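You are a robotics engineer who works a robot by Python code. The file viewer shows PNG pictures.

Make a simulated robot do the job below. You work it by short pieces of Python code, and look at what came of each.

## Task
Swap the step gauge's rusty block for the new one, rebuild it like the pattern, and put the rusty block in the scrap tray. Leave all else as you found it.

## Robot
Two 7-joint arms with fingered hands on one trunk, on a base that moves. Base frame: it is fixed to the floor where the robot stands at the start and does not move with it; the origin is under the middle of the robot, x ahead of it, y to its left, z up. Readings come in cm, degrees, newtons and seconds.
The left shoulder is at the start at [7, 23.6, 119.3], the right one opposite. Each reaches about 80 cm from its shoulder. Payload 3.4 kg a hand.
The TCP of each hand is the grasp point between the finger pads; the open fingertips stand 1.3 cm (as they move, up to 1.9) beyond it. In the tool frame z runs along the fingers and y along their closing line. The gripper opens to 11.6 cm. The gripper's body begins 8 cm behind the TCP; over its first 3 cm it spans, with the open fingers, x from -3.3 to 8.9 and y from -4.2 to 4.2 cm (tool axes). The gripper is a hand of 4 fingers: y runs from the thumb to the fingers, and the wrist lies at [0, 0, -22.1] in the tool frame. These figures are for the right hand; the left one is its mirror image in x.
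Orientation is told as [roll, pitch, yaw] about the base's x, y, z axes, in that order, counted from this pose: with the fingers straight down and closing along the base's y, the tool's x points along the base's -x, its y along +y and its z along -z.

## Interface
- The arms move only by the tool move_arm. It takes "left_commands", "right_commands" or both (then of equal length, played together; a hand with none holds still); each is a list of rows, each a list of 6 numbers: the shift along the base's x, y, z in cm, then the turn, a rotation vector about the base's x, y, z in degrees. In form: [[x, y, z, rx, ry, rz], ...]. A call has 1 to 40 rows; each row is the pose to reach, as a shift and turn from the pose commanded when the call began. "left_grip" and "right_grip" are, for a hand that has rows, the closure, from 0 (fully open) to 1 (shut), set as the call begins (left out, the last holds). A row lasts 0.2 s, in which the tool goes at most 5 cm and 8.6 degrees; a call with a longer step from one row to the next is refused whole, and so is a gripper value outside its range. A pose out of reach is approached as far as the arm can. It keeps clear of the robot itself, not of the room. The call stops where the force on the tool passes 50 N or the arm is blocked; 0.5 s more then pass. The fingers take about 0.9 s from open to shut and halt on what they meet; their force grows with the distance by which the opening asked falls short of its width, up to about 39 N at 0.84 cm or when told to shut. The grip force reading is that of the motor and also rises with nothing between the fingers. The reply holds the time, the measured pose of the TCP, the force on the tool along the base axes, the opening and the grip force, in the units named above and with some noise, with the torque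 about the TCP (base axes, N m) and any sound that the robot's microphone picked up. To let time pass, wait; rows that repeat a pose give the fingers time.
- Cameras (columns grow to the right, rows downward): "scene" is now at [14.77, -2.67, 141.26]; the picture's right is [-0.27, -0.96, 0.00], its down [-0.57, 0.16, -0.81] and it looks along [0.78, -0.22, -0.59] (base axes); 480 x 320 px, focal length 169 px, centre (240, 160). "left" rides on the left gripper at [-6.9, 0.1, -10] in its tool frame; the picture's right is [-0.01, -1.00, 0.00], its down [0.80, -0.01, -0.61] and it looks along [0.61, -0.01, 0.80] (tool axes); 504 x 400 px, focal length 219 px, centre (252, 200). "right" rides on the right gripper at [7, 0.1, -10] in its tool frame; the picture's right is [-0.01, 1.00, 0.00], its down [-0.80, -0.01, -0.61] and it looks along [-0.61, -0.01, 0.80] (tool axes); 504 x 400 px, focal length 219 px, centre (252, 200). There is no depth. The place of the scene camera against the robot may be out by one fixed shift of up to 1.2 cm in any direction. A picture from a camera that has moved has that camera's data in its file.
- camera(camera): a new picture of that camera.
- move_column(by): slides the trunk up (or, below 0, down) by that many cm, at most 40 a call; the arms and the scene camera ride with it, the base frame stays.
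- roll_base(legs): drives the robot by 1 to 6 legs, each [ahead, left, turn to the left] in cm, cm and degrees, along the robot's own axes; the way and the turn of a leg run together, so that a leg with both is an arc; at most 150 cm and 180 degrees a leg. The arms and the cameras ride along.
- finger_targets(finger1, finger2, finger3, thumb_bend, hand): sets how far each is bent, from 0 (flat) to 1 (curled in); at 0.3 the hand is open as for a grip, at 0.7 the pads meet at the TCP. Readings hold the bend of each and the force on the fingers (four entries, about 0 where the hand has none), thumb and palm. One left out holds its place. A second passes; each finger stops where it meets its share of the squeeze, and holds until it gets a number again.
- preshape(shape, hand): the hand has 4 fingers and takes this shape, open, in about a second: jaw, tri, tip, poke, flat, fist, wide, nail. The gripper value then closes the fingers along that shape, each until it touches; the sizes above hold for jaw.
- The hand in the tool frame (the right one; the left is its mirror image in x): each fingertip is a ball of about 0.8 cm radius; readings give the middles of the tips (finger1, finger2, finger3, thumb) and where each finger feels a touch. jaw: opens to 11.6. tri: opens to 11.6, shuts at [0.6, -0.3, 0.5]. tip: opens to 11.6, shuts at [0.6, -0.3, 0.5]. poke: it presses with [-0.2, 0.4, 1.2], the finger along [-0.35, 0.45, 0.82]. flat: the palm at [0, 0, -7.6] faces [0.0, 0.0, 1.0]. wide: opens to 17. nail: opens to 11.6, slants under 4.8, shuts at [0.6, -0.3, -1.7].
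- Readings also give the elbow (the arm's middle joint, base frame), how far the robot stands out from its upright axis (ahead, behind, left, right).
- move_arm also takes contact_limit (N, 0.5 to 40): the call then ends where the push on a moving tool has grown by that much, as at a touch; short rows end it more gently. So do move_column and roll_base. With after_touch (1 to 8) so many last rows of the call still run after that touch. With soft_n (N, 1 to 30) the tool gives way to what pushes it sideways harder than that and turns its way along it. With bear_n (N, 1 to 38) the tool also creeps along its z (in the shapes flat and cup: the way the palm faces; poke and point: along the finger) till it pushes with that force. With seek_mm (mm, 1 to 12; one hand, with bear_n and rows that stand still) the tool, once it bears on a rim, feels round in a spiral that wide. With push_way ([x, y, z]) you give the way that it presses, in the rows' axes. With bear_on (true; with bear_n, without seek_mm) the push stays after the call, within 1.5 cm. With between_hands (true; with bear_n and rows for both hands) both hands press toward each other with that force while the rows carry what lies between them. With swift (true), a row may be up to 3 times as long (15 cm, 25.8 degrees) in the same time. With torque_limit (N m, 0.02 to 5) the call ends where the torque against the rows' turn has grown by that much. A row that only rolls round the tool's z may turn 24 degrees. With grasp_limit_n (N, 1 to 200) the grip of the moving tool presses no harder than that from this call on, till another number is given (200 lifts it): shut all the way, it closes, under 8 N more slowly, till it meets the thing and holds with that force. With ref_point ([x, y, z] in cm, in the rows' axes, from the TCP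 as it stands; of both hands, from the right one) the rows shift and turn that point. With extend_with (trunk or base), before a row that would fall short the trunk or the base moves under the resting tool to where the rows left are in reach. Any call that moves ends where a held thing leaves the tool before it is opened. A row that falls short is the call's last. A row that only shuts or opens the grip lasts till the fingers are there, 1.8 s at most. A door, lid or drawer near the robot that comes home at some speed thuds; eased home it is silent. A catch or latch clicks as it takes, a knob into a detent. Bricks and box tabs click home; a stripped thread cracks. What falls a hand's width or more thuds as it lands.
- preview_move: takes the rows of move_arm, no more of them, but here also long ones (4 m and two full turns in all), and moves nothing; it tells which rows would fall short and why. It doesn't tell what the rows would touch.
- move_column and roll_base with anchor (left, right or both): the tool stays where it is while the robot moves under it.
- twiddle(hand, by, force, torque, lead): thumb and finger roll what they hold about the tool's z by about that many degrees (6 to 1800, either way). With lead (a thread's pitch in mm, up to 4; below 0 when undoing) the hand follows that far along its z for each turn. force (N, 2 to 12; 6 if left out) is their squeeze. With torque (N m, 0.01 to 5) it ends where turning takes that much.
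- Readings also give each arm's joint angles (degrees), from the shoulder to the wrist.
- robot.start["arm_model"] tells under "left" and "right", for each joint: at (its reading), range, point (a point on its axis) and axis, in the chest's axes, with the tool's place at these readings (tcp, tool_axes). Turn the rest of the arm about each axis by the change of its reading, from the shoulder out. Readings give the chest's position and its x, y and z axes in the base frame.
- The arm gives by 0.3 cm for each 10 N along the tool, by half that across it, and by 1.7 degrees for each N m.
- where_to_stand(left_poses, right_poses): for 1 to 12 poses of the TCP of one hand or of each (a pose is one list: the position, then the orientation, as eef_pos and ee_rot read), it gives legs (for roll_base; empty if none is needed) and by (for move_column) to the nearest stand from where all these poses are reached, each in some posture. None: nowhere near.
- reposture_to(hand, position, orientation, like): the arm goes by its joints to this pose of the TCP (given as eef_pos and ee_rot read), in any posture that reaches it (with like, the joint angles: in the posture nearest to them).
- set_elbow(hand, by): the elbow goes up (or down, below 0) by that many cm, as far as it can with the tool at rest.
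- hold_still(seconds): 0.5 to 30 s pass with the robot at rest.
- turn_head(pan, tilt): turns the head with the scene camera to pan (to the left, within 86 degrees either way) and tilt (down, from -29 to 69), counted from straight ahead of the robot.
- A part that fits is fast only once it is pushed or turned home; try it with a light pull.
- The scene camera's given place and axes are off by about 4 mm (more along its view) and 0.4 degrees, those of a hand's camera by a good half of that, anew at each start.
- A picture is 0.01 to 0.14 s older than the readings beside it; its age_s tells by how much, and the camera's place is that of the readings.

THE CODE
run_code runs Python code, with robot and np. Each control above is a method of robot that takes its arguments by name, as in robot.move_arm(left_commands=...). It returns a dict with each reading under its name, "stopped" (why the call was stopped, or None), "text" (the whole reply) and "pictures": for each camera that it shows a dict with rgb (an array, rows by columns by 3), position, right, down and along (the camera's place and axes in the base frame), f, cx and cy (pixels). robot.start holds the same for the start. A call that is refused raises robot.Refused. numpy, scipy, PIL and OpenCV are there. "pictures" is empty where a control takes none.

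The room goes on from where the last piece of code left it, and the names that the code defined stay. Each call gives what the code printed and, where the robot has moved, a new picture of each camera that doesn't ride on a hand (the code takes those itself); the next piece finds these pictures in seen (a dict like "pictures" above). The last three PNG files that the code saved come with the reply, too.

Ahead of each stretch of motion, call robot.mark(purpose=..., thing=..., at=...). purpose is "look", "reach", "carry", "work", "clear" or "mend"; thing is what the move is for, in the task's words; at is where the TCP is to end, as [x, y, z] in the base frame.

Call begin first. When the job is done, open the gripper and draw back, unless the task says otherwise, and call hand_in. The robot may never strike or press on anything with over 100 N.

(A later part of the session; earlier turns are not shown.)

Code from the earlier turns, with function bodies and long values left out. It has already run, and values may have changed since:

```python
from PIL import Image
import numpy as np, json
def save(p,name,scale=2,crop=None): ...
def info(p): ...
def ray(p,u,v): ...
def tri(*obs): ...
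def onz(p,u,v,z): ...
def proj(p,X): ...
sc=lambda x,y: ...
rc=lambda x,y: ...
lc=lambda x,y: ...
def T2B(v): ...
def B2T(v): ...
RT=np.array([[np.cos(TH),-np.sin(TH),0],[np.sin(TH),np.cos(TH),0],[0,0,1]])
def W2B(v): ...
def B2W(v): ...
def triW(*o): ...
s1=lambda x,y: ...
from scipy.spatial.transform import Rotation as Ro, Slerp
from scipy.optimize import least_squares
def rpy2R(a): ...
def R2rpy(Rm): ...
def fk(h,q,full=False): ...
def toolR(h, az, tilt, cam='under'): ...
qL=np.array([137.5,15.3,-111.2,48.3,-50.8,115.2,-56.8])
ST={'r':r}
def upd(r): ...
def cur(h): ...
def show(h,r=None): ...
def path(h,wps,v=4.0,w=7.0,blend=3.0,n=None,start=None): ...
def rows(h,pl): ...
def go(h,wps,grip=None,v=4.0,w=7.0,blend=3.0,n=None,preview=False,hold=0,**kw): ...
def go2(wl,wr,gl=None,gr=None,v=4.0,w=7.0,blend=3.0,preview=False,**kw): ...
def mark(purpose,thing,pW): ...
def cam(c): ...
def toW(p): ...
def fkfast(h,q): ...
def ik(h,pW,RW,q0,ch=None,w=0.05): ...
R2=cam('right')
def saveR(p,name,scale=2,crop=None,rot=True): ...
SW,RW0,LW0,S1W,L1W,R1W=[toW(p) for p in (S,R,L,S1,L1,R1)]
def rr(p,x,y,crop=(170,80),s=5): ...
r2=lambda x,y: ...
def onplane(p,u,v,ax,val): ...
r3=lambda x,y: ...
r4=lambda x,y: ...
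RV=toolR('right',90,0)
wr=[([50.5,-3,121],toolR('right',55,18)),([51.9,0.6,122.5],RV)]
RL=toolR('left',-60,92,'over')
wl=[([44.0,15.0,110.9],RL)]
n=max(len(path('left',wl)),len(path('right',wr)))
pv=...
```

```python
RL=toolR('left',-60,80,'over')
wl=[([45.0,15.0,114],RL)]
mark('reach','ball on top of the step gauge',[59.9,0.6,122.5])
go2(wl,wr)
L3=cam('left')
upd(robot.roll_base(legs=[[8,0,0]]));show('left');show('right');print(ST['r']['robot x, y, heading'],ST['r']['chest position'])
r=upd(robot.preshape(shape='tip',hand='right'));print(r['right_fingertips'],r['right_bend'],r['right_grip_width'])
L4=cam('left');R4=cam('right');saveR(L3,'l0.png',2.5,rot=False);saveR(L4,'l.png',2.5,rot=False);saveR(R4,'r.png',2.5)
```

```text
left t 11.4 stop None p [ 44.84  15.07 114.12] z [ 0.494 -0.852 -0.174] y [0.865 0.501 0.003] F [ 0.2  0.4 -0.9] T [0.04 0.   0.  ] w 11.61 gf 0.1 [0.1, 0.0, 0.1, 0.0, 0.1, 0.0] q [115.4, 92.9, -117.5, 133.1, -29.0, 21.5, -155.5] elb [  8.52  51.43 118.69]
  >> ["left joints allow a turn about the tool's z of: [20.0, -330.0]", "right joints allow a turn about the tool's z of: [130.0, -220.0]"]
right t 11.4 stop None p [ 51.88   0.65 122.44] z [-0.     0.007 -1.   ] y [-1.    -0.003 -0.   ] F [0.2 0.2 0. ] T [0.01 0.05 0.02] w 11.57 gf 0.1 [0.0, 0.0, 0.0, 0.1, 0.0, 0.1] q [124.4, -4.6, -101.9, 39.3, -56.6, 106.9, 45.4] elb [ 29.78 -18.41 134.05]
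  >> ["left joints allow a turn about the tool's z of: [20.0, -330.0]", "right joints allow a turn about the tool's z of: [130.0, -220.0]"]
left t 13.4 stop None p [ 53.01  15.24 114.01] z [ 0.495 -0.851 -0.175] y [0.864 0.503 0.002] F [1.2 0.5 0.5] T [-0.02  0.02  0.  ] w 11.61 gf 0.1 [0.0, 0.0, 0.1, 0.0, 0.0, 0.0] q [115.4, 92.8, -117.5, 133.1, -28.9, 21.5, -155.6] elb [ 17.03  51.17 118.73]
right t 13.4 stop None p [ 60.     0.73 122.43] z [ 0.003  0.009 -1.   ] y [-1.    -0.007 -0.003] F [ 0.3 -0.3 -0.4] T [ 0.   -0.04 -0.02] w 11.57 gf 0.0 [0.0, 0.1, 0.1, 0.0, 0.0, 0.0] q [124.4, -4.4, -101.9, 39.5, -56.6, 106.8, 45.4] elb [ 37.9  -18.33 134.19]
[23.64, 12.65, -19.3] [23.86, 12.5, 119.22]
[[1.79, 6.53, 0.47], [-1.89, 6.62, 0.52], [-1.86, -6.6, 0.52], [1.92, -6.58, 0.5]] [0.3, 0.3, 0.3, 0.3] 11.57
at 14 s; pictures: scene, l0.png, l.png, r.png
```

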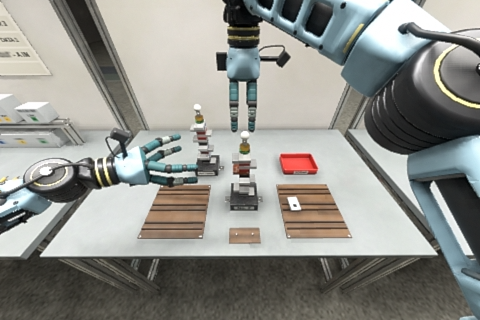

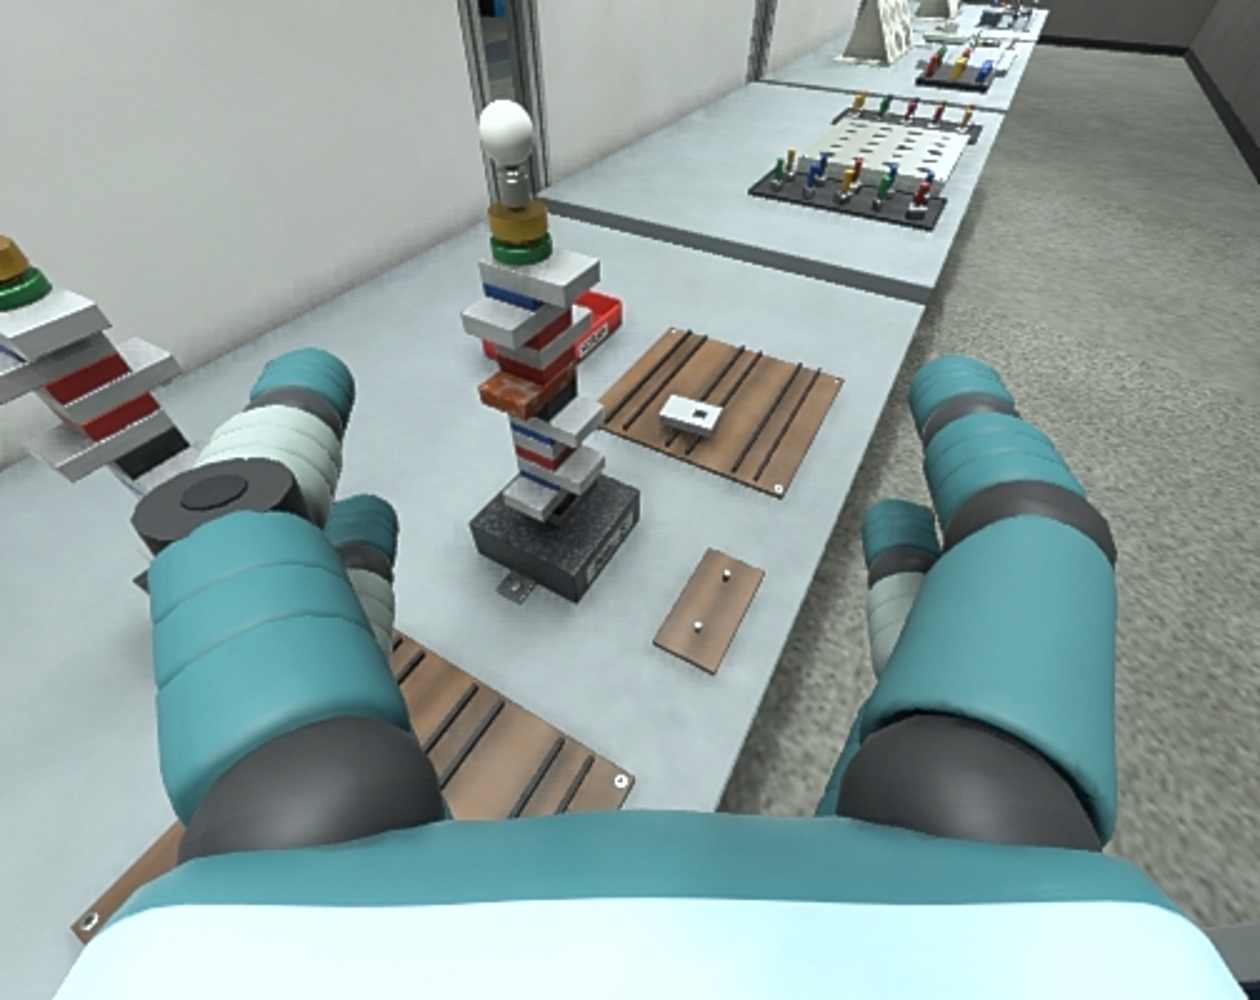

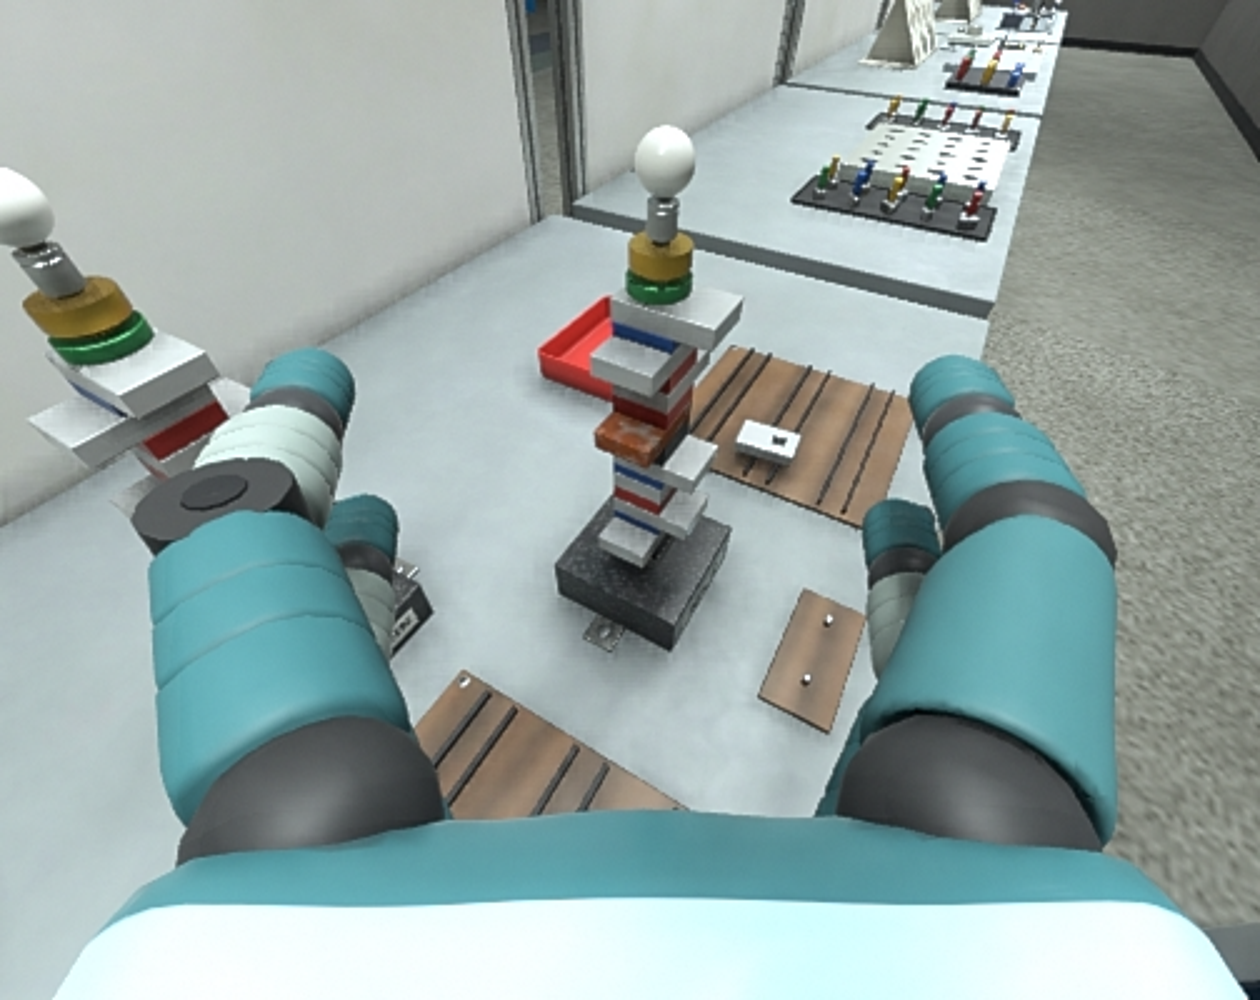

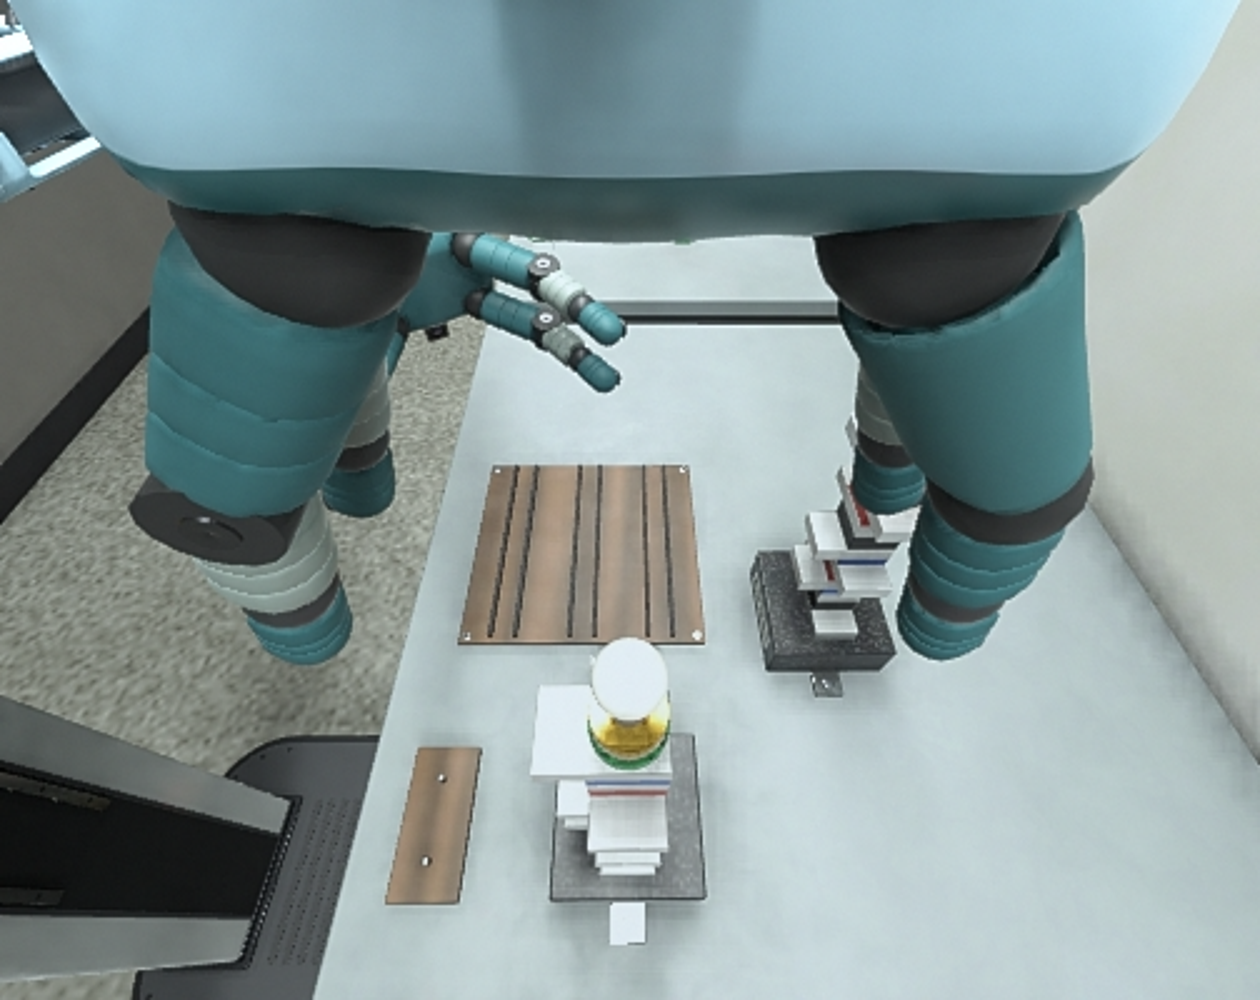

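```python
ps=[cam('right') for i in range(6)]
print(np.array([np.r_[p['position'],p['along'],p['right']] for p in ps]).round(4))
def avgcam(c,n=5):
    ps=[cam(c) for i in range(n)];p=dict(ps[-1])
    p['rgb']=np.mean([np.asarray(q['rgb'],float) for q in ps],0)
    for k in ('position','right','down','along'):p[k]=np.mean([q[k] for q in ps],0)
    return p
R4=avgcam('right');L4=avgcam('left')
saveR(R4,'r.png',8,(145,245,295,385));saveR(L4,'l.png',8,(225,40,325,200),rot=False);saveR(L4,'l2.png',10,(290,225,360,300),rot=False)
```

```text
[[ 5.99836e+01 -6.46290e+00  1.32270e+02  3.50000e-03  6.12400e-01
  -7.90500e-01 -1.00000e+00  4.30000e-03 -1.10000e-03]
 [ 5.99836e+01 -6.46290e+00  1.32270e+02  3.50000e-03  6.12400e-01
  -7.90500e-01 -1.00000e+00  4.30000e-03 -1.10000e-03]
 [ 5.99836e+01 -6.46290e+00  1.32270e+02  3.50000e-03  6.12400e-01
  -7.90500e-01 -1.00000e+00  4.30000e-03 -1.10000e-03]
 [ 5.99836e+01 -6.46290e+00  1.32270e+02  3.50000e-03  6.12400e-01
  -7.90500e-01 -1.00000e+00  4.30000e-03 -1.10000e-03]
 [ 5.99836e+01 -6.46290e+00  1.32270e+02  3.50000e-03  6.12400e-01
  -7.90500e-01 -1.00000e+00  4.30000e-03 -1.10000e-03]
 [ 5.99836e+01 -6.46290e+00  1.32270e+02  3.50000e-03  6.12400e-01
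  -7.90500e-01 -1.00000e+00  4.30000e-03 -1.10000e-03]]
at 14 s; pictures: r.png, l.png, l2.png
```

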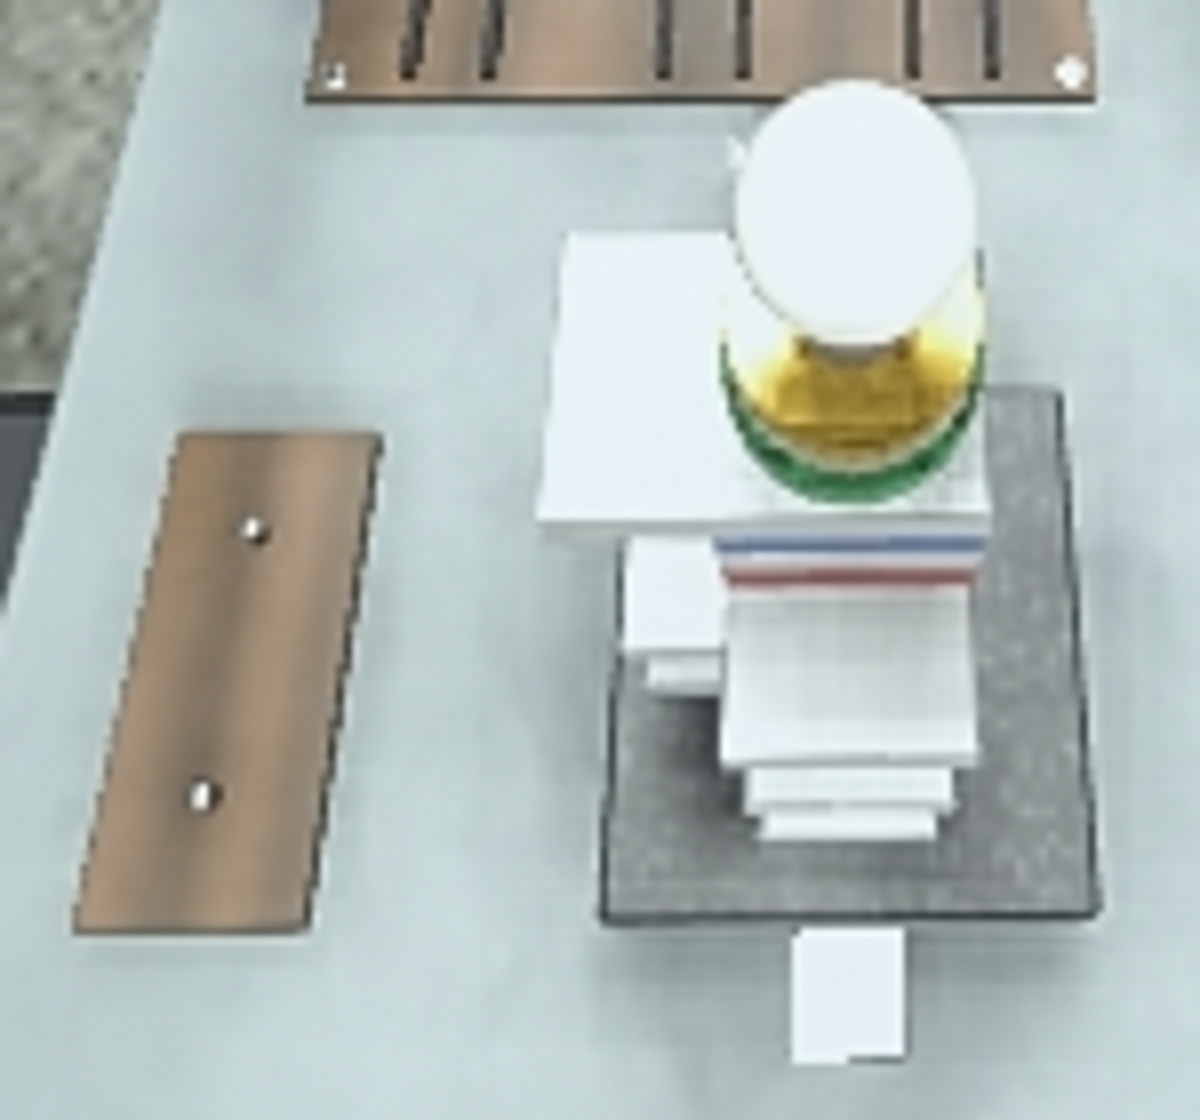

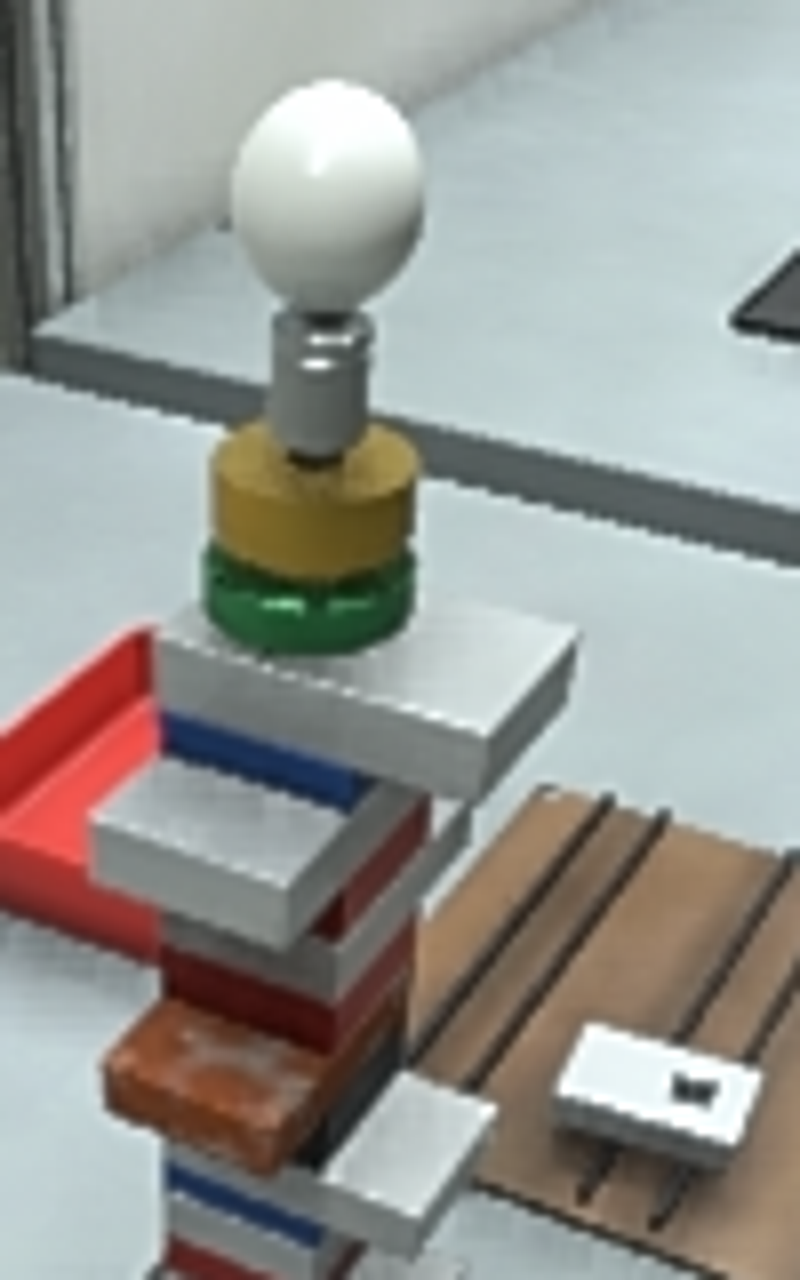

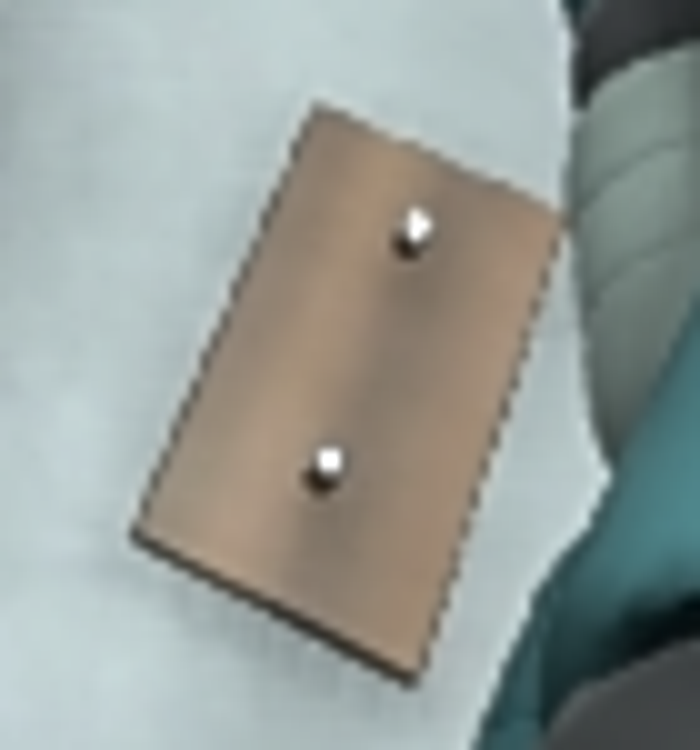

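```python
a4=lambda x,y:rr(R4,x,y,(145,245),8)
b4=lambda x,y:(L4,225+x/8,40+y/8)
c4=lambda x,y:(L4,290+x/10,225+y/10)
f3=lambda x,y:(L3,x/2.5,y/2.5)
f4=lambda x,y:(L4,x/2.5,y/2.5)
g4=lambda x,y:rr(R4,x,y,(0,0),2.5)
g2=lambda x,y:rr(R2,x,y,(0,0),2.5)
for p in (R2,R4,R1W,RW0):p['h']='right'
for p in (L3,L4,L1W,LW0):p['h']='left'
OBS=dict(
 ball=[a4(855,212),b4(328,198),r4(595,273),f3(506,132)],
 F_fl=[a4(568,234),b4(484,738),r3(197,92),(L1W,290+602/7,287/7)],
 F_fr=[a4(539,520),b4(581,629),r3(555,170),(L1W,290+812/7,287/7)],
 F_br=[a4(990,514),r4(830,874)],
 R_fr=[a4(722,764),r3(878,617)],
 R_br=[a4(977,757),r3(1020,448)],
 F2_fr=[a4(622,651),b4(496,1108),r2(411,1127)],
 F2_fl=[b4(417,1218),r2(280,1071),(L1W,290+402/7,268/7)],
 rust_fl=[b4(276,1132),r3(188,642)],
 pinL=[a4(252,527),c4(329,460),f3(698,626),(L1W,620/2,187/2),(R1W,626/2,258/2),(LW0,290+173/5,62/5)],
 pinR=[a4(201,795),c4(418,225),f3(726,574),(L1W,666/2,187/2),(R1W,587/2,258/2),(LW0,290+290/5,124/5)],
 sb_fl=[a4(180,433),c4(415,680),f3(713,671),(LW0,290+81/5,114/5),(RW0,235+560/7,150+124/7)],
 sb_bl=[a4(383,435),c4(133,530),f3(654,642)],
 sb_br=[a4(310,933),c4(317,100),f3(710,548),(LW0,290+375/5,74/5),(RW0,235+310/7,150+151/7)],
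 sb_fr=[a4(74,933),f3(764,570),(LW0,290+298/5,222/5),(RW0,235+355/7,150+58/7)],
 Lscrew_br=[a4(1070,72),f4(464,681),r2(180,1098),(R1W,225+903/8,145+352/8)],
 Lscrew_fr=[a4(333,75),f3(621,781),(L1W,517/2,187/2),(R1W,711/2,253/2)],
 Rscrew_fl=[f3(779,488),(L1W,765/2,191/2),(R1W,503/2,256/2),(LW0,290+520/5,258/5)],
 base_fr=[a4(602,915),f3(640,491)],
 newhole=[b4(694,1088),f3(700,413),(L1W,290+958/7,299/7),(R1W,225+104/8,145+151/8)],
)
CAL={'left':np.zeros(6),'right':np.zeros(6)}
def corr(p,c=None):
    c=CAL[p['h']] if c is None else c
    M=np.c_[p['right'],p['down'],p['along']];q=dict(p)
    q['position']=np.array(p['position'])+M@c[:3];M2=M@Ro.from_rotvec(c[3:],degrees=True).as_matrix()
    q['right'],q['down'],q['along']=M2.T;return q
def bundle(OBS):
    names=list(OBS);X0=np.array([tri(*OBS[n])[0] for n in names])
    cams=[];
    for n in names:
        for p,u,v in OBS[n]:
            if not any(p is c for c in cams):cams.append(p)
    def res(x):
        cal={'left':x[:6],'right':x[6:12]};pc=x[12:12+6*len(cams)].reshape(-1,6);X=x[12+6*len(cams):].reshape(-1,3)
        cc=[corr(p,cal[p['h']]+pc[i]) for i,p in enumerate(cams)];out=[]
        for n,Xi in zip(names,X):
            for p,u,v in OBS[n]:
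                k=[i for i,c in enumerate(cams) if c is p][0];out+=list((proj(cc[k],Xi)-[u,v])/0.35)
        return np.r_[out,x[:12]/np.tile([.2,.2,.2,.25,.25,.25],2),(pc/[.05,.05,.05,.08,.08,.08]).ravel()]
    s=least_squares(res,np.r_[np.zeros(12+6*len(cams)),X0.ravel()],loss='soft_l1')
    X=s.x[12+6*len(cams):].reshape(-1,3);r=res(s.x);k=0
    for n,Xi in zip(names,X):
        m=2*len(OBS[n]);print(n,np.round(Xi,2),np.round(r[k:k+m]*.35,1));k+=m
    print('cal',np.round(s.x[:12],2));return s.x[:12],dict(zip(names,X))
c12,XX=bundle(OBS)
```

```text
ball [ 60.22  -0.12 115.61] [-0.   0.1 -0.  -0.1 -0.  -0.   0.1  0.1]
F_fl [ 56.5    1.65 109.96] [ 0.1  0.1  0.  -0.2  0.1 -0.3  0.  -0.2]
F_fr [ 56.5   -1.78 109.99] [ 0.  -0.3 -0.3  0.2 -0.1  0.5 -0.2  0.3]
F_br [ 61.82  -1.72 110.03] [ 0.   0.1 -0.1 -0. ]
R_fr [ 58.48  -3.78 105.59] [ 0.1  0.3 -0.5 -0. ]
R_br [ 61.83  -3.76 105.63] [-0.  -0.1  0.1  0. ]
F2_fr [ 56.5   -1.78 100.3 ] [-0.1 -0.1  0.1  0.1  0.   0.1]
F2_fl [ 56.53   1.6  100.3 ] [ 0.3 -0.   0.1 -0.  -0.1 -0.3]
rust_fl [ 58.47   3.64 103.17] [-0.1 -0.2  0.1 -0.1]
pinL [46.16  2.61 87.38] [-0.  -0.1  0.   0.3  0.  -0.2  0.1  0.1  0.   0.1 -0.1 -0. ]
pinR [46.16 -2.64 87.31] [-0.3  0.  -0.1  0.3  0.2  0.1  0.2  0.3  0.1  0.2  0.2  0.1]
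sb_fl [43.75  4.92 86.51] [-0.3  0.   0.1 -0.5  0.4  0.8  0.  -0.1  0.1  0. ]
sb_bl [48.6   4.87 86.3 ] [ 0.2 -0.1  0.   0.1 -0.4 -0. ]
sb_br [48.64 -5.04 86.41] [ 0.3  0.1 -0.2  0.1 -0.5 -0.3 -0.   0.1 -0.2 -0.1]
sb_fr [43.76 -5.01 86.59] [-0.   0.   0.2  0.2  0.2 -0.   0.   0.1]
Lscrew_br [66.47 14.26 86.63] [-0.2  0.1  0.1 -0.1  0.  -0.2  0.3 -0. ]
Lscrew_fr [45.84 14.22 86.67] [ 0.  -0.  -0.1  0.  -0.   0.2 -0.2  0.1]
Rscrew_fl [ 45.84 -14.12  86.89] [-0.1 -0.2 -0.1  0.1 -0.1 -0.1 -0.1 -0. ]
base_fr [55.26 -4.89 89.86] [ 0.1 -0.  -0.1  0. ]
newhole [ 55.79 -18.17  88.64] [ 0.1 -0.   0.1 -0.  -0.1 -0.2 -0.  -0.1]
cal [-0.13 -0.24 -0.02 -0.38  0.18  0.03 -0.15  0.4  -0.23 -0.1  -0.17  0.  ]
at 14 s; pictures: none, as the robot has not moved
```

```python
CAL['left']=c12[:6];CAL['right']=c12[6:]
POST=np.array([60.17,-0.08])
def tipsW(h='right'):
    p,Rm=cur(h);return np.round(np.array(ST['r'][h+'_fingertips'])@Rm.T+p,2)
mark('reach','ball on top of the step gauge',[60.17,0.5,116.1])
r=go('right',[([60.4,0.5,118.5],RV)],grip=0.6,n=4)
print(r['right_fingertips'],r['right_bend']);print(tipsW())
def views(name='v',cl=(200,0,340,180),cr=(132,130,372,330),sl=5.0,sr=4.5,n=3):
    global PL,PR
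    PL=avgcam('left',n);PR=avgcam('right',n);PL['h']='left';PR['h']='right'
    a=Image.fromarray(PL['rgb'].astype(np.uint8)).crop(cl);a=a.resize((int(a.width*sl),int(a.height*sl)),Image.BICUBIC)
    b=Image.fromarray(PR['rgb'].astype(np.uint8)[::-1,::-1]).crop(cr);b=b.resize((int(b.width*sr),int(b.height*sr)),Image.BICUBIC)
    im=Image.new('RGB',(a.width+b.width,max(a.height,b.height)));im.paste(b,(0,0));im.paste(a,(b.width,0));im.save(name+'.png')
views()
```

```text
right t 15.7 stop None p [ 60.58   0.51 118.61] z [-0.    -0.002 -1.   ] y [-1.     0.003 -0.   ] F [-0.5  0.6 -0.2] T [-0.01 -0.    0.  ] w 5.02 gf 0.1 [0.0, 0.1, 0.1, 0.1, 0.0, 0.0] q [121.7, -0.8, -103.1, 48.0, -57.9, 101.7, 48.8] elb [ 39.   -20.09 133.27]
  >> ["right joints allow a turn about the tool's z of: [130.0, -220.0]"]
[[1.92, 3.44, 0.54], [-1.9, 3.39, 0.51], [-1.91, -3.37, 0.43], [1.9, -3.21, 0.48]] [0.52, 0.52, 0.52, 0.53]
[[ 57.13  -1.4  118.07]
 [ 57.2    2.42 118.1 ]
 [ 63.96   2.41 118.18]
 [ 63.78  -1.4  118.13]]
at 16 s; pictures: scene, v.png
```

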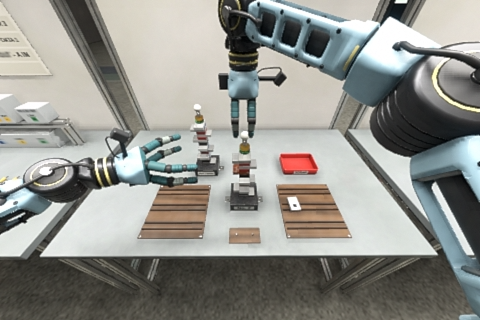

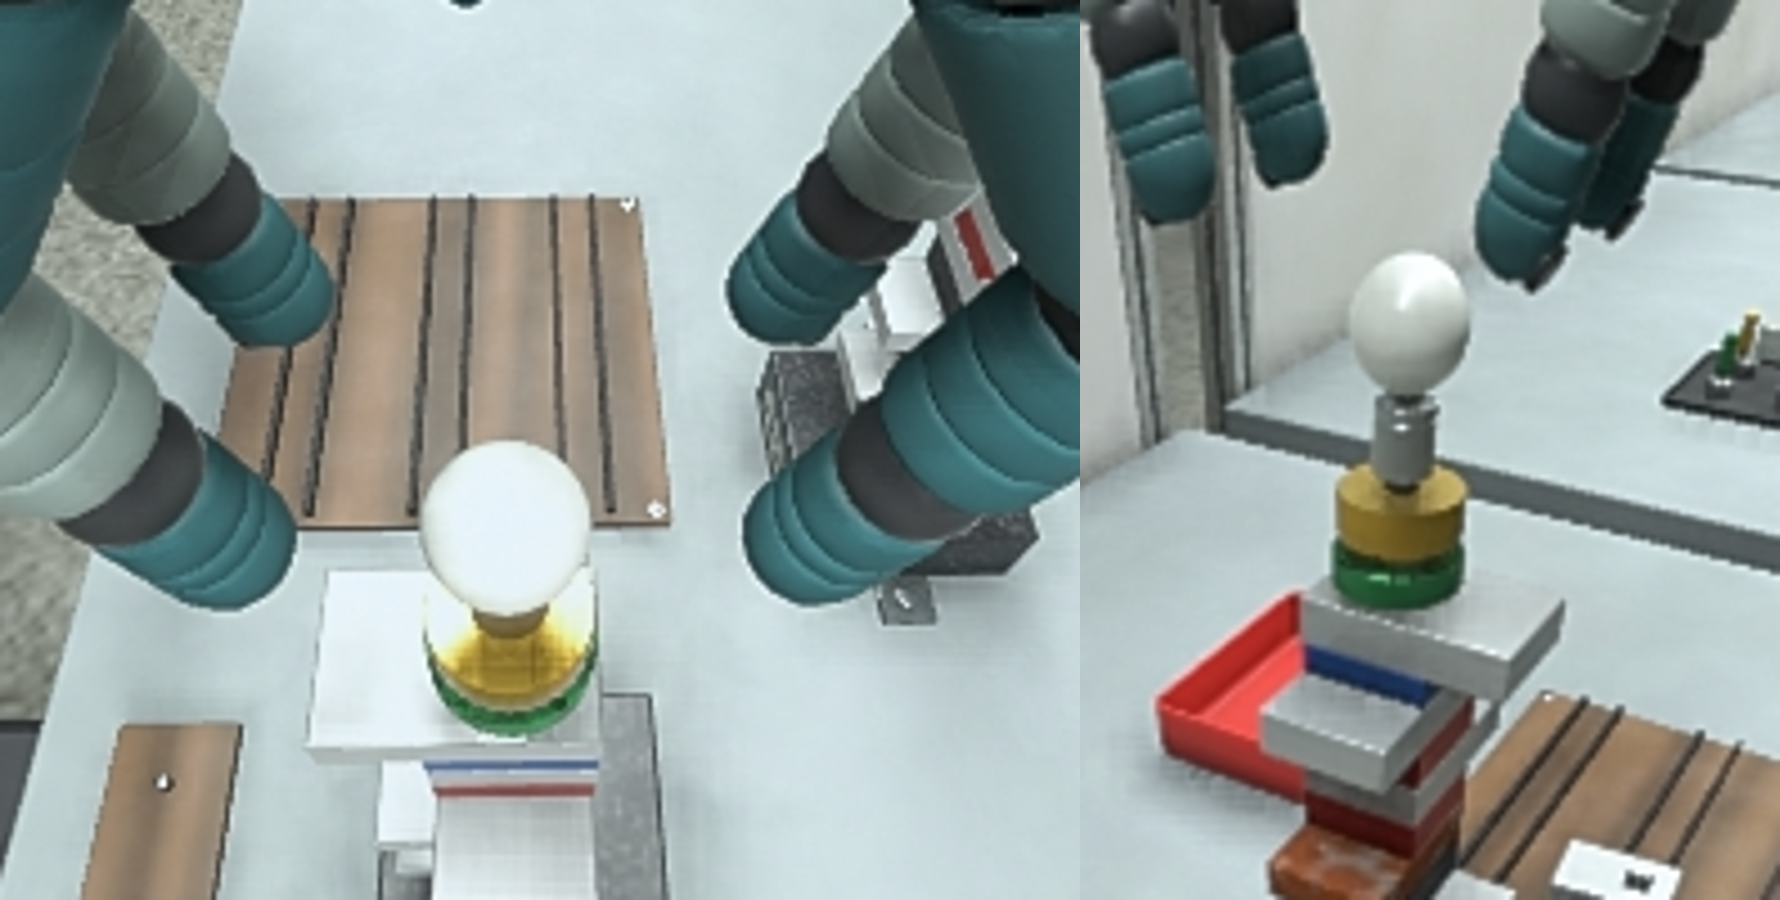

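```python
from PIL import ImageDraw
def overlay(p,pts,name,crop,s,rot=False,rad=None,lines=[]):
    q=corr(p);a=p['rgb'].astype(np.uint8)
    if rot:a=a[::-1,::-1]
    im=Image.fromarray(a).crop(crop);im=im.resize((int(im.width*s),int(im.height*s)),Image.BICUBIC);d=ImageDraw.Draw(im)
    def px(X):
        u=proj(q,X)
        if rot:u=np.array([504,400])-u
        return tuple((u-crop[:2])*s)
    for X,rd in pts:
        X=np.array(X,float);v=X-q['position'];v/=np.linalg.norm(v);e1=np.cross(v,[0,0.1,1]);e1/=np.linalg.norm(e1);e2=np.cross(v,e1)
        d.line([px(X+rd*(e1*np.cos(t)+e2*np.sin(t))) for t in np.linspace(0,2*np.pi,40)],fill=(255,0,255),width=1)
    for ln in lines: d.line([px(np.array(X,float)) for X in ln],fill=(255,0,255),width=1)
    if name: im.save(name)
    return im
pts=[(t,0.8) for t in tipsW()]+[([60.22,-0.12,115.61],1.2)]
overlay(PL,pts,'a.png',(200,0,340,100),8);overlay(PR,pts,'b.png',(152,160,352,290),6,True)
print(ST['r']['text'])
```

```text
t: 15.7
left_eef_pos: [70.69, 11.6, 113.98]
left_ee_rot: [0.7, -79.9, -80.1]
left_force: [-0.5, -0.3, -0.8]
left_wrist_torque: [0.03, 0.0, 0.02]
left_grip_width: 11.61
left_finger_force: 0.0
left_shape: jaw
left_bend: [0.3, 0.3, 0.3, 0.3]
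left_finger forces: [0.0, 0.0, 0.0, 0.0, 0.1, 0.1]
left_fingertips: [[-1.92, 6.72, 0.5], [1.91, 6.62, 0.54], [1.92, -6.6, 0.48], [-1.85, -6.57, 0.42]]
left_joint angles: [115.4, 92.9, -117.5, 133.1, -28.8, 21.5, -155.8]
left_elbow: [48.66, 57.95, 118.65]
right_eef_pos: [72.86, -4.82, 118.61]
right_ee_rot: [0.0, 0.1, 70.2]
right_force: [-0.3, 0.7, -0.2]
right_wrist_torque: [-0.01, 0.0, 0.0]
right_grip_width: 5.02
right_finger_force: 0.1
right_shape: tip
right_bend: [0.52, 0.52, 0.52, 0.53]
right_finger forces: [0.0, 0.1, 0.1, 0.1, 0.0, 0.0]
right_fingertips: [[1.92, 3.44, 0.54], [-1.9, 3.39, 0.51], [-1.91, -3.37, 0.43], [1.9, -3.21, 0.48]]
right_joint angles: [121.7, -0.8, -103.1, 48.0, -57.9, 101.7, 48.8]
right_elbow: [45.62, -16.99, 133.27]
right joints allow a turn about the tool's z of: [130.0, -220.0]
trunk travel left (down, up): [-70.0, 24.0]
robot x, y, heading: [23.64, 12.65, -19.3]
stands out: [58.7, 26.3, 57.8, 29.1]
chest position: [23.86, 12.49, 119.22]
chest axes: [[0.9431, -0.3325, -0.0024], [0.3325, 0.9431, -0.0014], [0.0027, 0.0005, 1.0]]
head pan, tilt: [0.0, 41.9]
at 16 s; pictures: a.png, b.png
```

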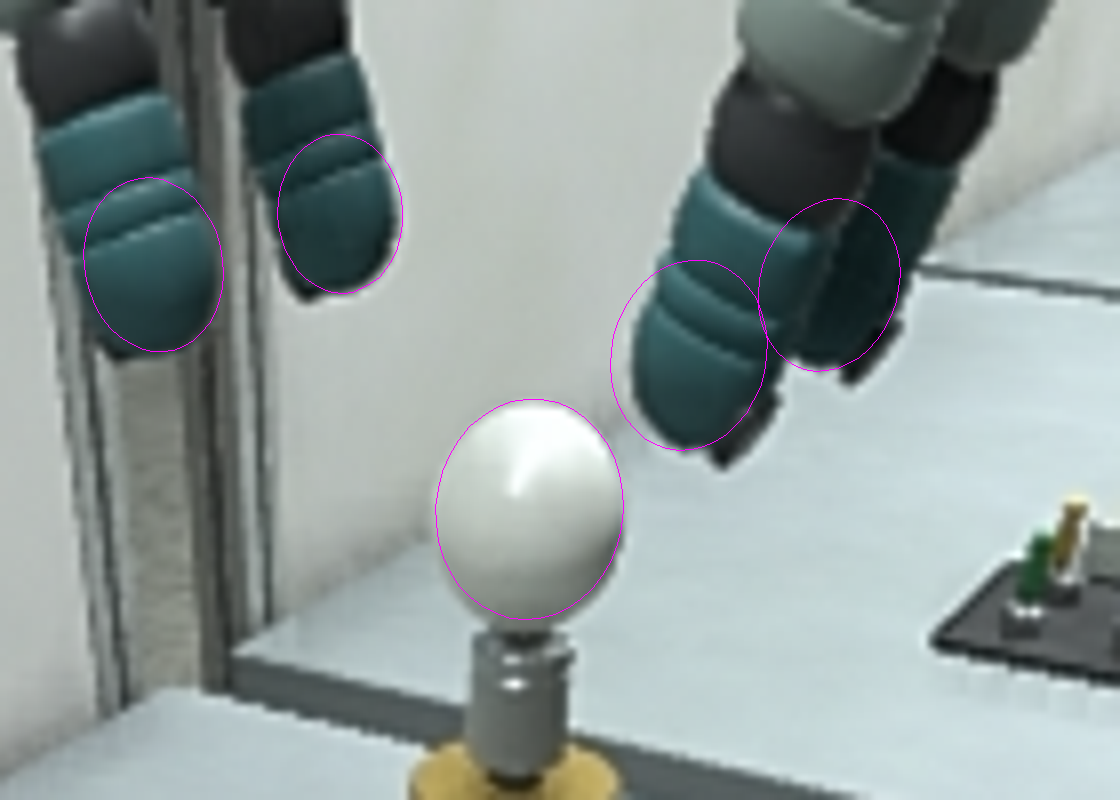

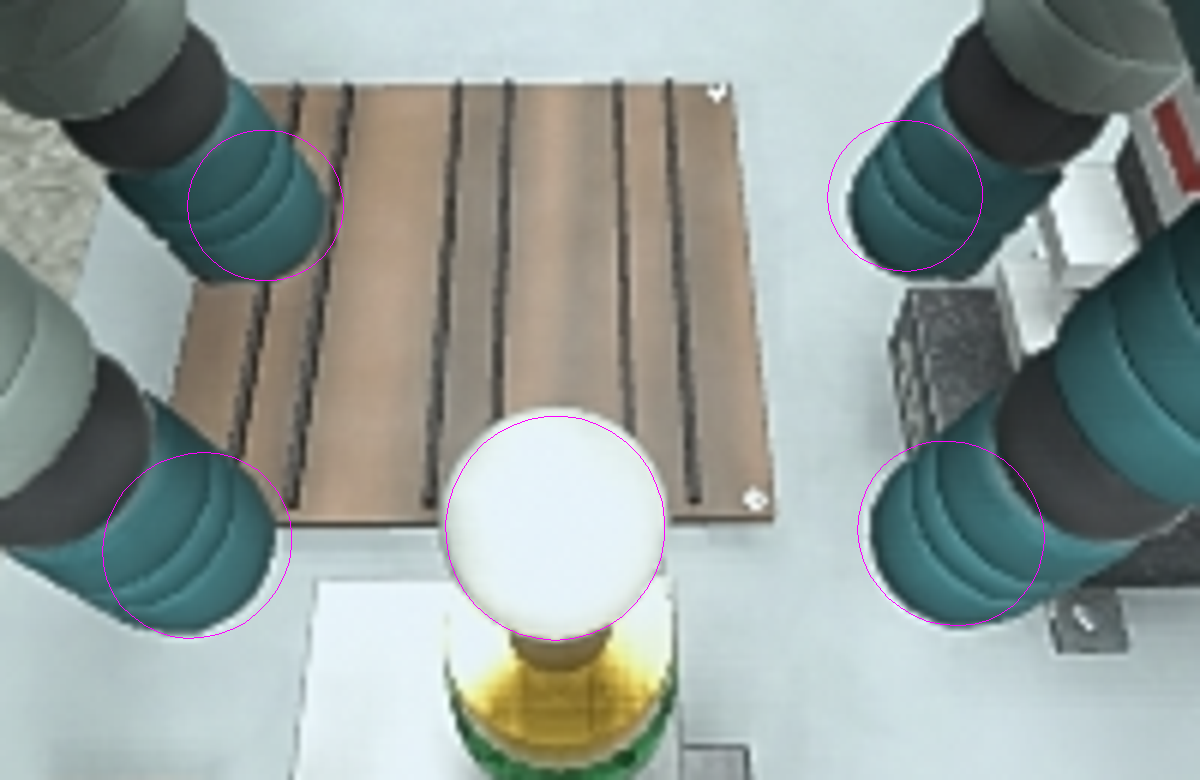

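```python
go('right',[([60.2,1.78,118.0],RV),([60.2,1.78,116.05],RV)],v=1.5,blend=0.8)
def rel(h,ds,grip=None,quiet=False,**kw):
    rw=[np.r_[RT@np.array(d[:3],float),RT@np.array(d[3:] if len(d)>3 else [0,0,0],float)].round(4).tolist() for d in ds]
    a={h+'_commands':rw}
    if grip is not None:a[h+'_grip']=grip
    r=upd(robot.move_arm(**a,**kw))
    if not quiet: show(h)
    return r
r=rel('right',[[0,0,0]],grip=1,grasp_limit_n=12)
print(r['right_fingertips'],r['right_bend']);print(tipsW())
views()
```

```text
right t 17.3 stop None p [ 59.96   1.67 115.98] z [-0.    -0.002 -1.   ] y [-1.     0.003 -0.   ] F [-0.  -0.2 -0.2] T [-0.03 -0.03  0.04] w 4.58 gf 0.2 [0.1, 0.1, 0.1, 0.1, 0.0, 0.0] q [120.1, -0.2, -103.4, 52.9, -58.4, 98.1, 52.1] elb [ 39.36 -20.32 132.57]
  >> ["right joints allow a turn about the tool's z of: [130.0, -220.0]"]
right t 19.2 stop None p [ 59.97   1.68 115.98] z [-0.    -0.002 -1.   ] y [-1.     0.002  0.   ] F [ 0.6 -0.2  0. ] T [0.02 0.02 0.01] w 1.56 gf 0.2 [0.2, 0.1, 0.1, 0.0, 0.6, 0.1] q [120.1, -0.2, -103.4, 52.9, -58.4, 98.1, 52.1] elb [ 39.36 -20.32 132.57]
  >> ["right joints allow a turn about the tool's z of: [130.0, -220.0]"]
[[1.89, 1.82, 0.53], [-1.9, 0.92, 0.52], [-1.92, -0.83, 0.45], [1.88, -2.02, 0.55]] [0.63, 0.69, 0.69, 0.62]
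[[ 58.15  -0.2  115.45]
 [ 59.05   3.59 115.46]
 [ 60.8    3.6  115.53]
 [ 61.99  -0.2  115.43]]
at 19 s; pictures: scene, v.png
```

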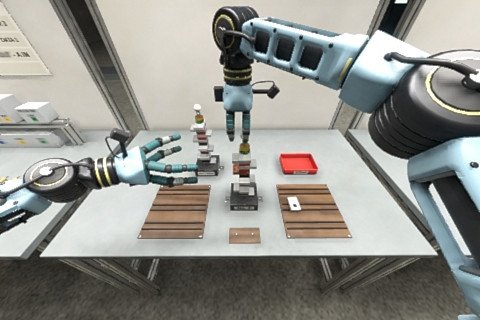

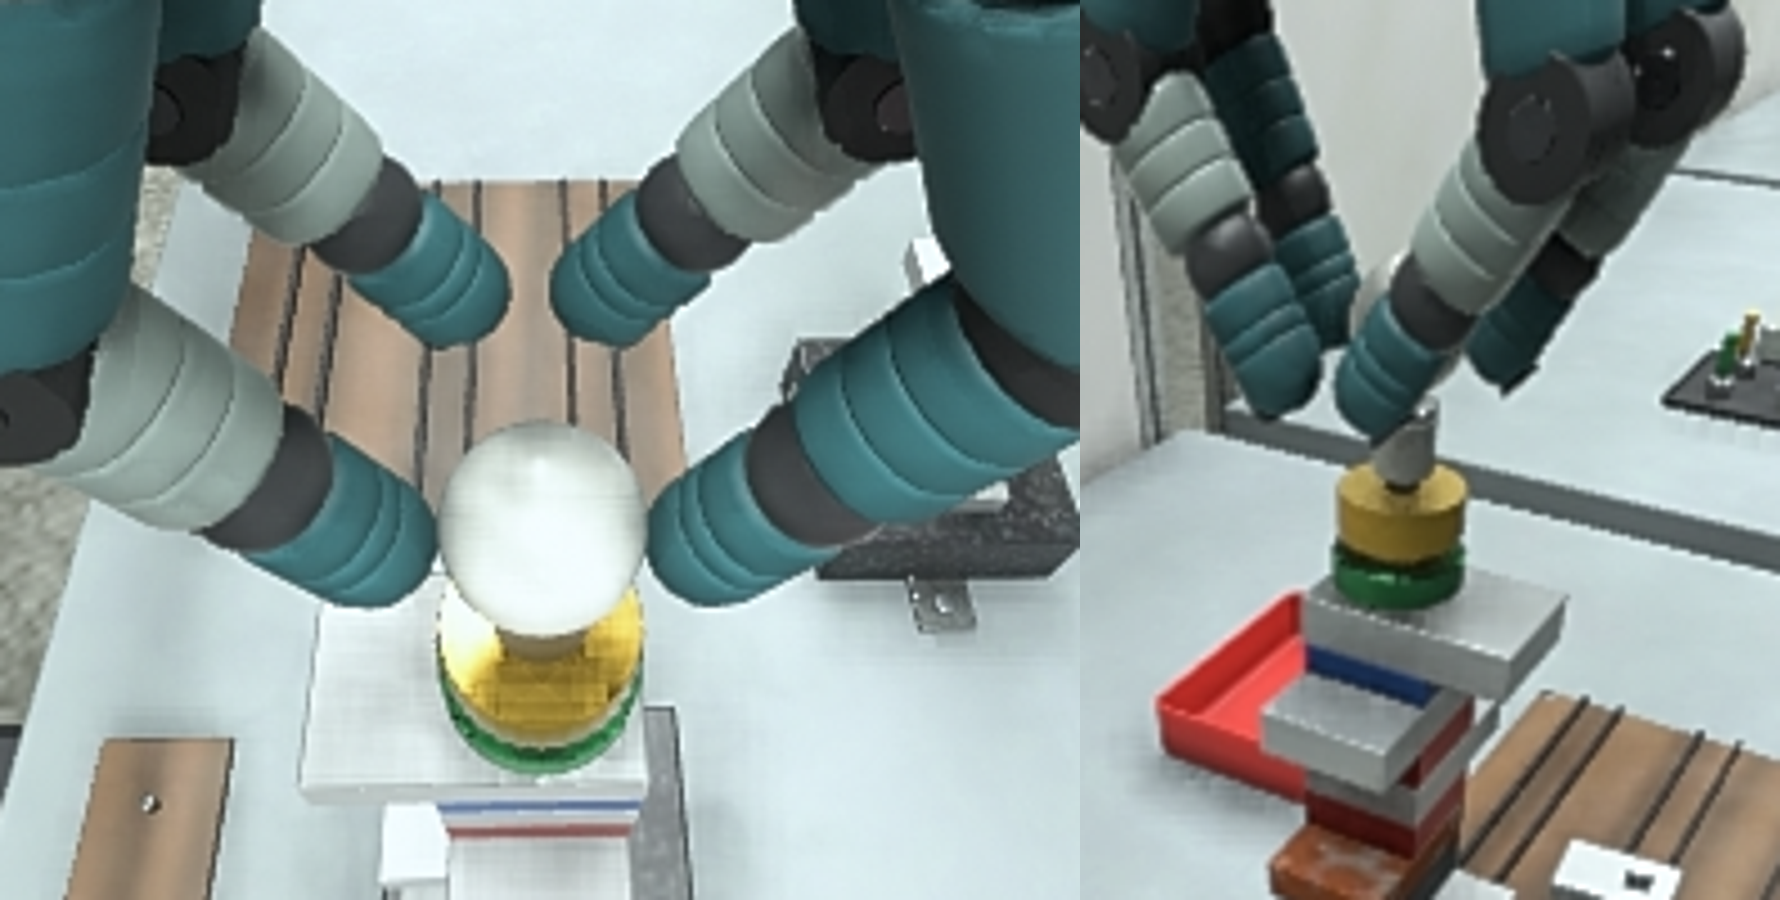

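```python
mark('work','ball on top of the step gauge',[60,1.7,117])
r=rel('right',[[0,0,0]]*3)
print(r['right_fingertips'],r['right_bend']);print(tipsW());print([k for k in r.keys() if 'right' in k])
```

```text
right t 20.5 stop None p [ 59.99   1.67 115.94] z [ 0.  0. -1.] y [-1.     0.002  0.   ] F [ 0.4 -0.6  0.6] T [0.02 0.02 0.  ] w 1.56 gf 12.1 [10.4, 0.0, 0.0, 0.0, 10.9, 0.0] q [120.1, -0.1, -103.4, 53.0, -58.4, 98.0, 52.1] elb [ 39.36 -20.32 132.57]
  >> ["right joints allow a turn about the tool's z of: [130.0, -220.0]"]
[[1.97, 1.6, 0.45], [-1.84, 0.57, 0.31], [-1.91, -0.53, 0.33], [1.91, -1.88, 0.47]] [0.64, 0.71, 0.71, 0.62]
[[ 58.38  -0.3  115.49]
 [ 59.42   3.51 115.63]
 [ 60.52   3.58 115.61]
 [ 61.86  -0.24 115.47]]
['right_eef_pos', 'right_ee_rot', 'right_force', 'right_mean force', 'right_wrist_torque', 'right_grip_width', 'right_finger_force', 'right_shape', 'right_bend', 'right_finger forces', 'right_fingertips', 'right_touch', 'right_joint angles', 'right_elbow', "right joints allow a turn about the tool's z of"]
at 21 s; pictures: scene
```

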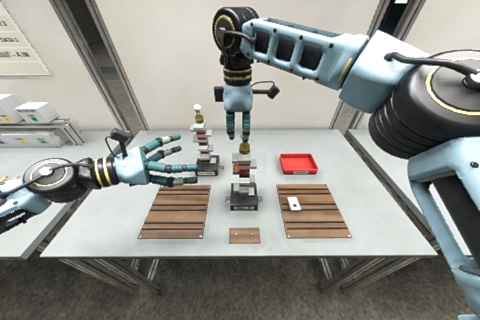

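```python
print(r['right_touch'])
r=rel('right',[[0,0,0.1*i] for i in range(1,7)],contact_limit=4)
print(r['right_fingertips'],r['right_touch']);print(tipsW())
views()
```

```text
[[1.91, 1.1, 0.37], None, None, [1.77, -1.42, 0.41]]
right t 21.9 stop stopped in row 4 (right hand): the force on the tool changed by as much as was asked; the commanded pose now lies on the row's line, as far along as the tool got p [ 60.1    1.65 116.  ] z [ 0.  0. -1.] y [-1.     0.003  0.   ] F [ 0.2 -1.3  0. ] T [0.05 0.04 0.01] w 1.51 gf 11.8 [11.0, 0.0, 0.0, 0.0, 10.9, 0.0] q [120.0, -0.3, -103.4, 52.5, -58.4, 98.1, 51.9] elb [ 39.35 -20.22 132.34]
  >> ["right joints allow a turn about the tool's z of: [130.0, -220.0]", "stopped in row 4 (right hand): the force on the tool changed by as much as was asked; the commanded pose now lies on the row's line, as far along as the tool got"]
[[1.93, 1.69, 0.51], [-1.84, 0.57, 0.31], [-1.91, -0.53, 0.33], [1.86, -1.84, 0.41]] [[1.86, 1.24, 0.44], None, None, [1.79, -1.37, 0.38]]
[[ 58.4   -0.28 115.49]
 [ 59.54   3.49 115.69]
 [ 60.64   3.55 115.67]
 [ 61.93  -0.22 115.59]]
at 22 s; pictures: scene, v.png
```

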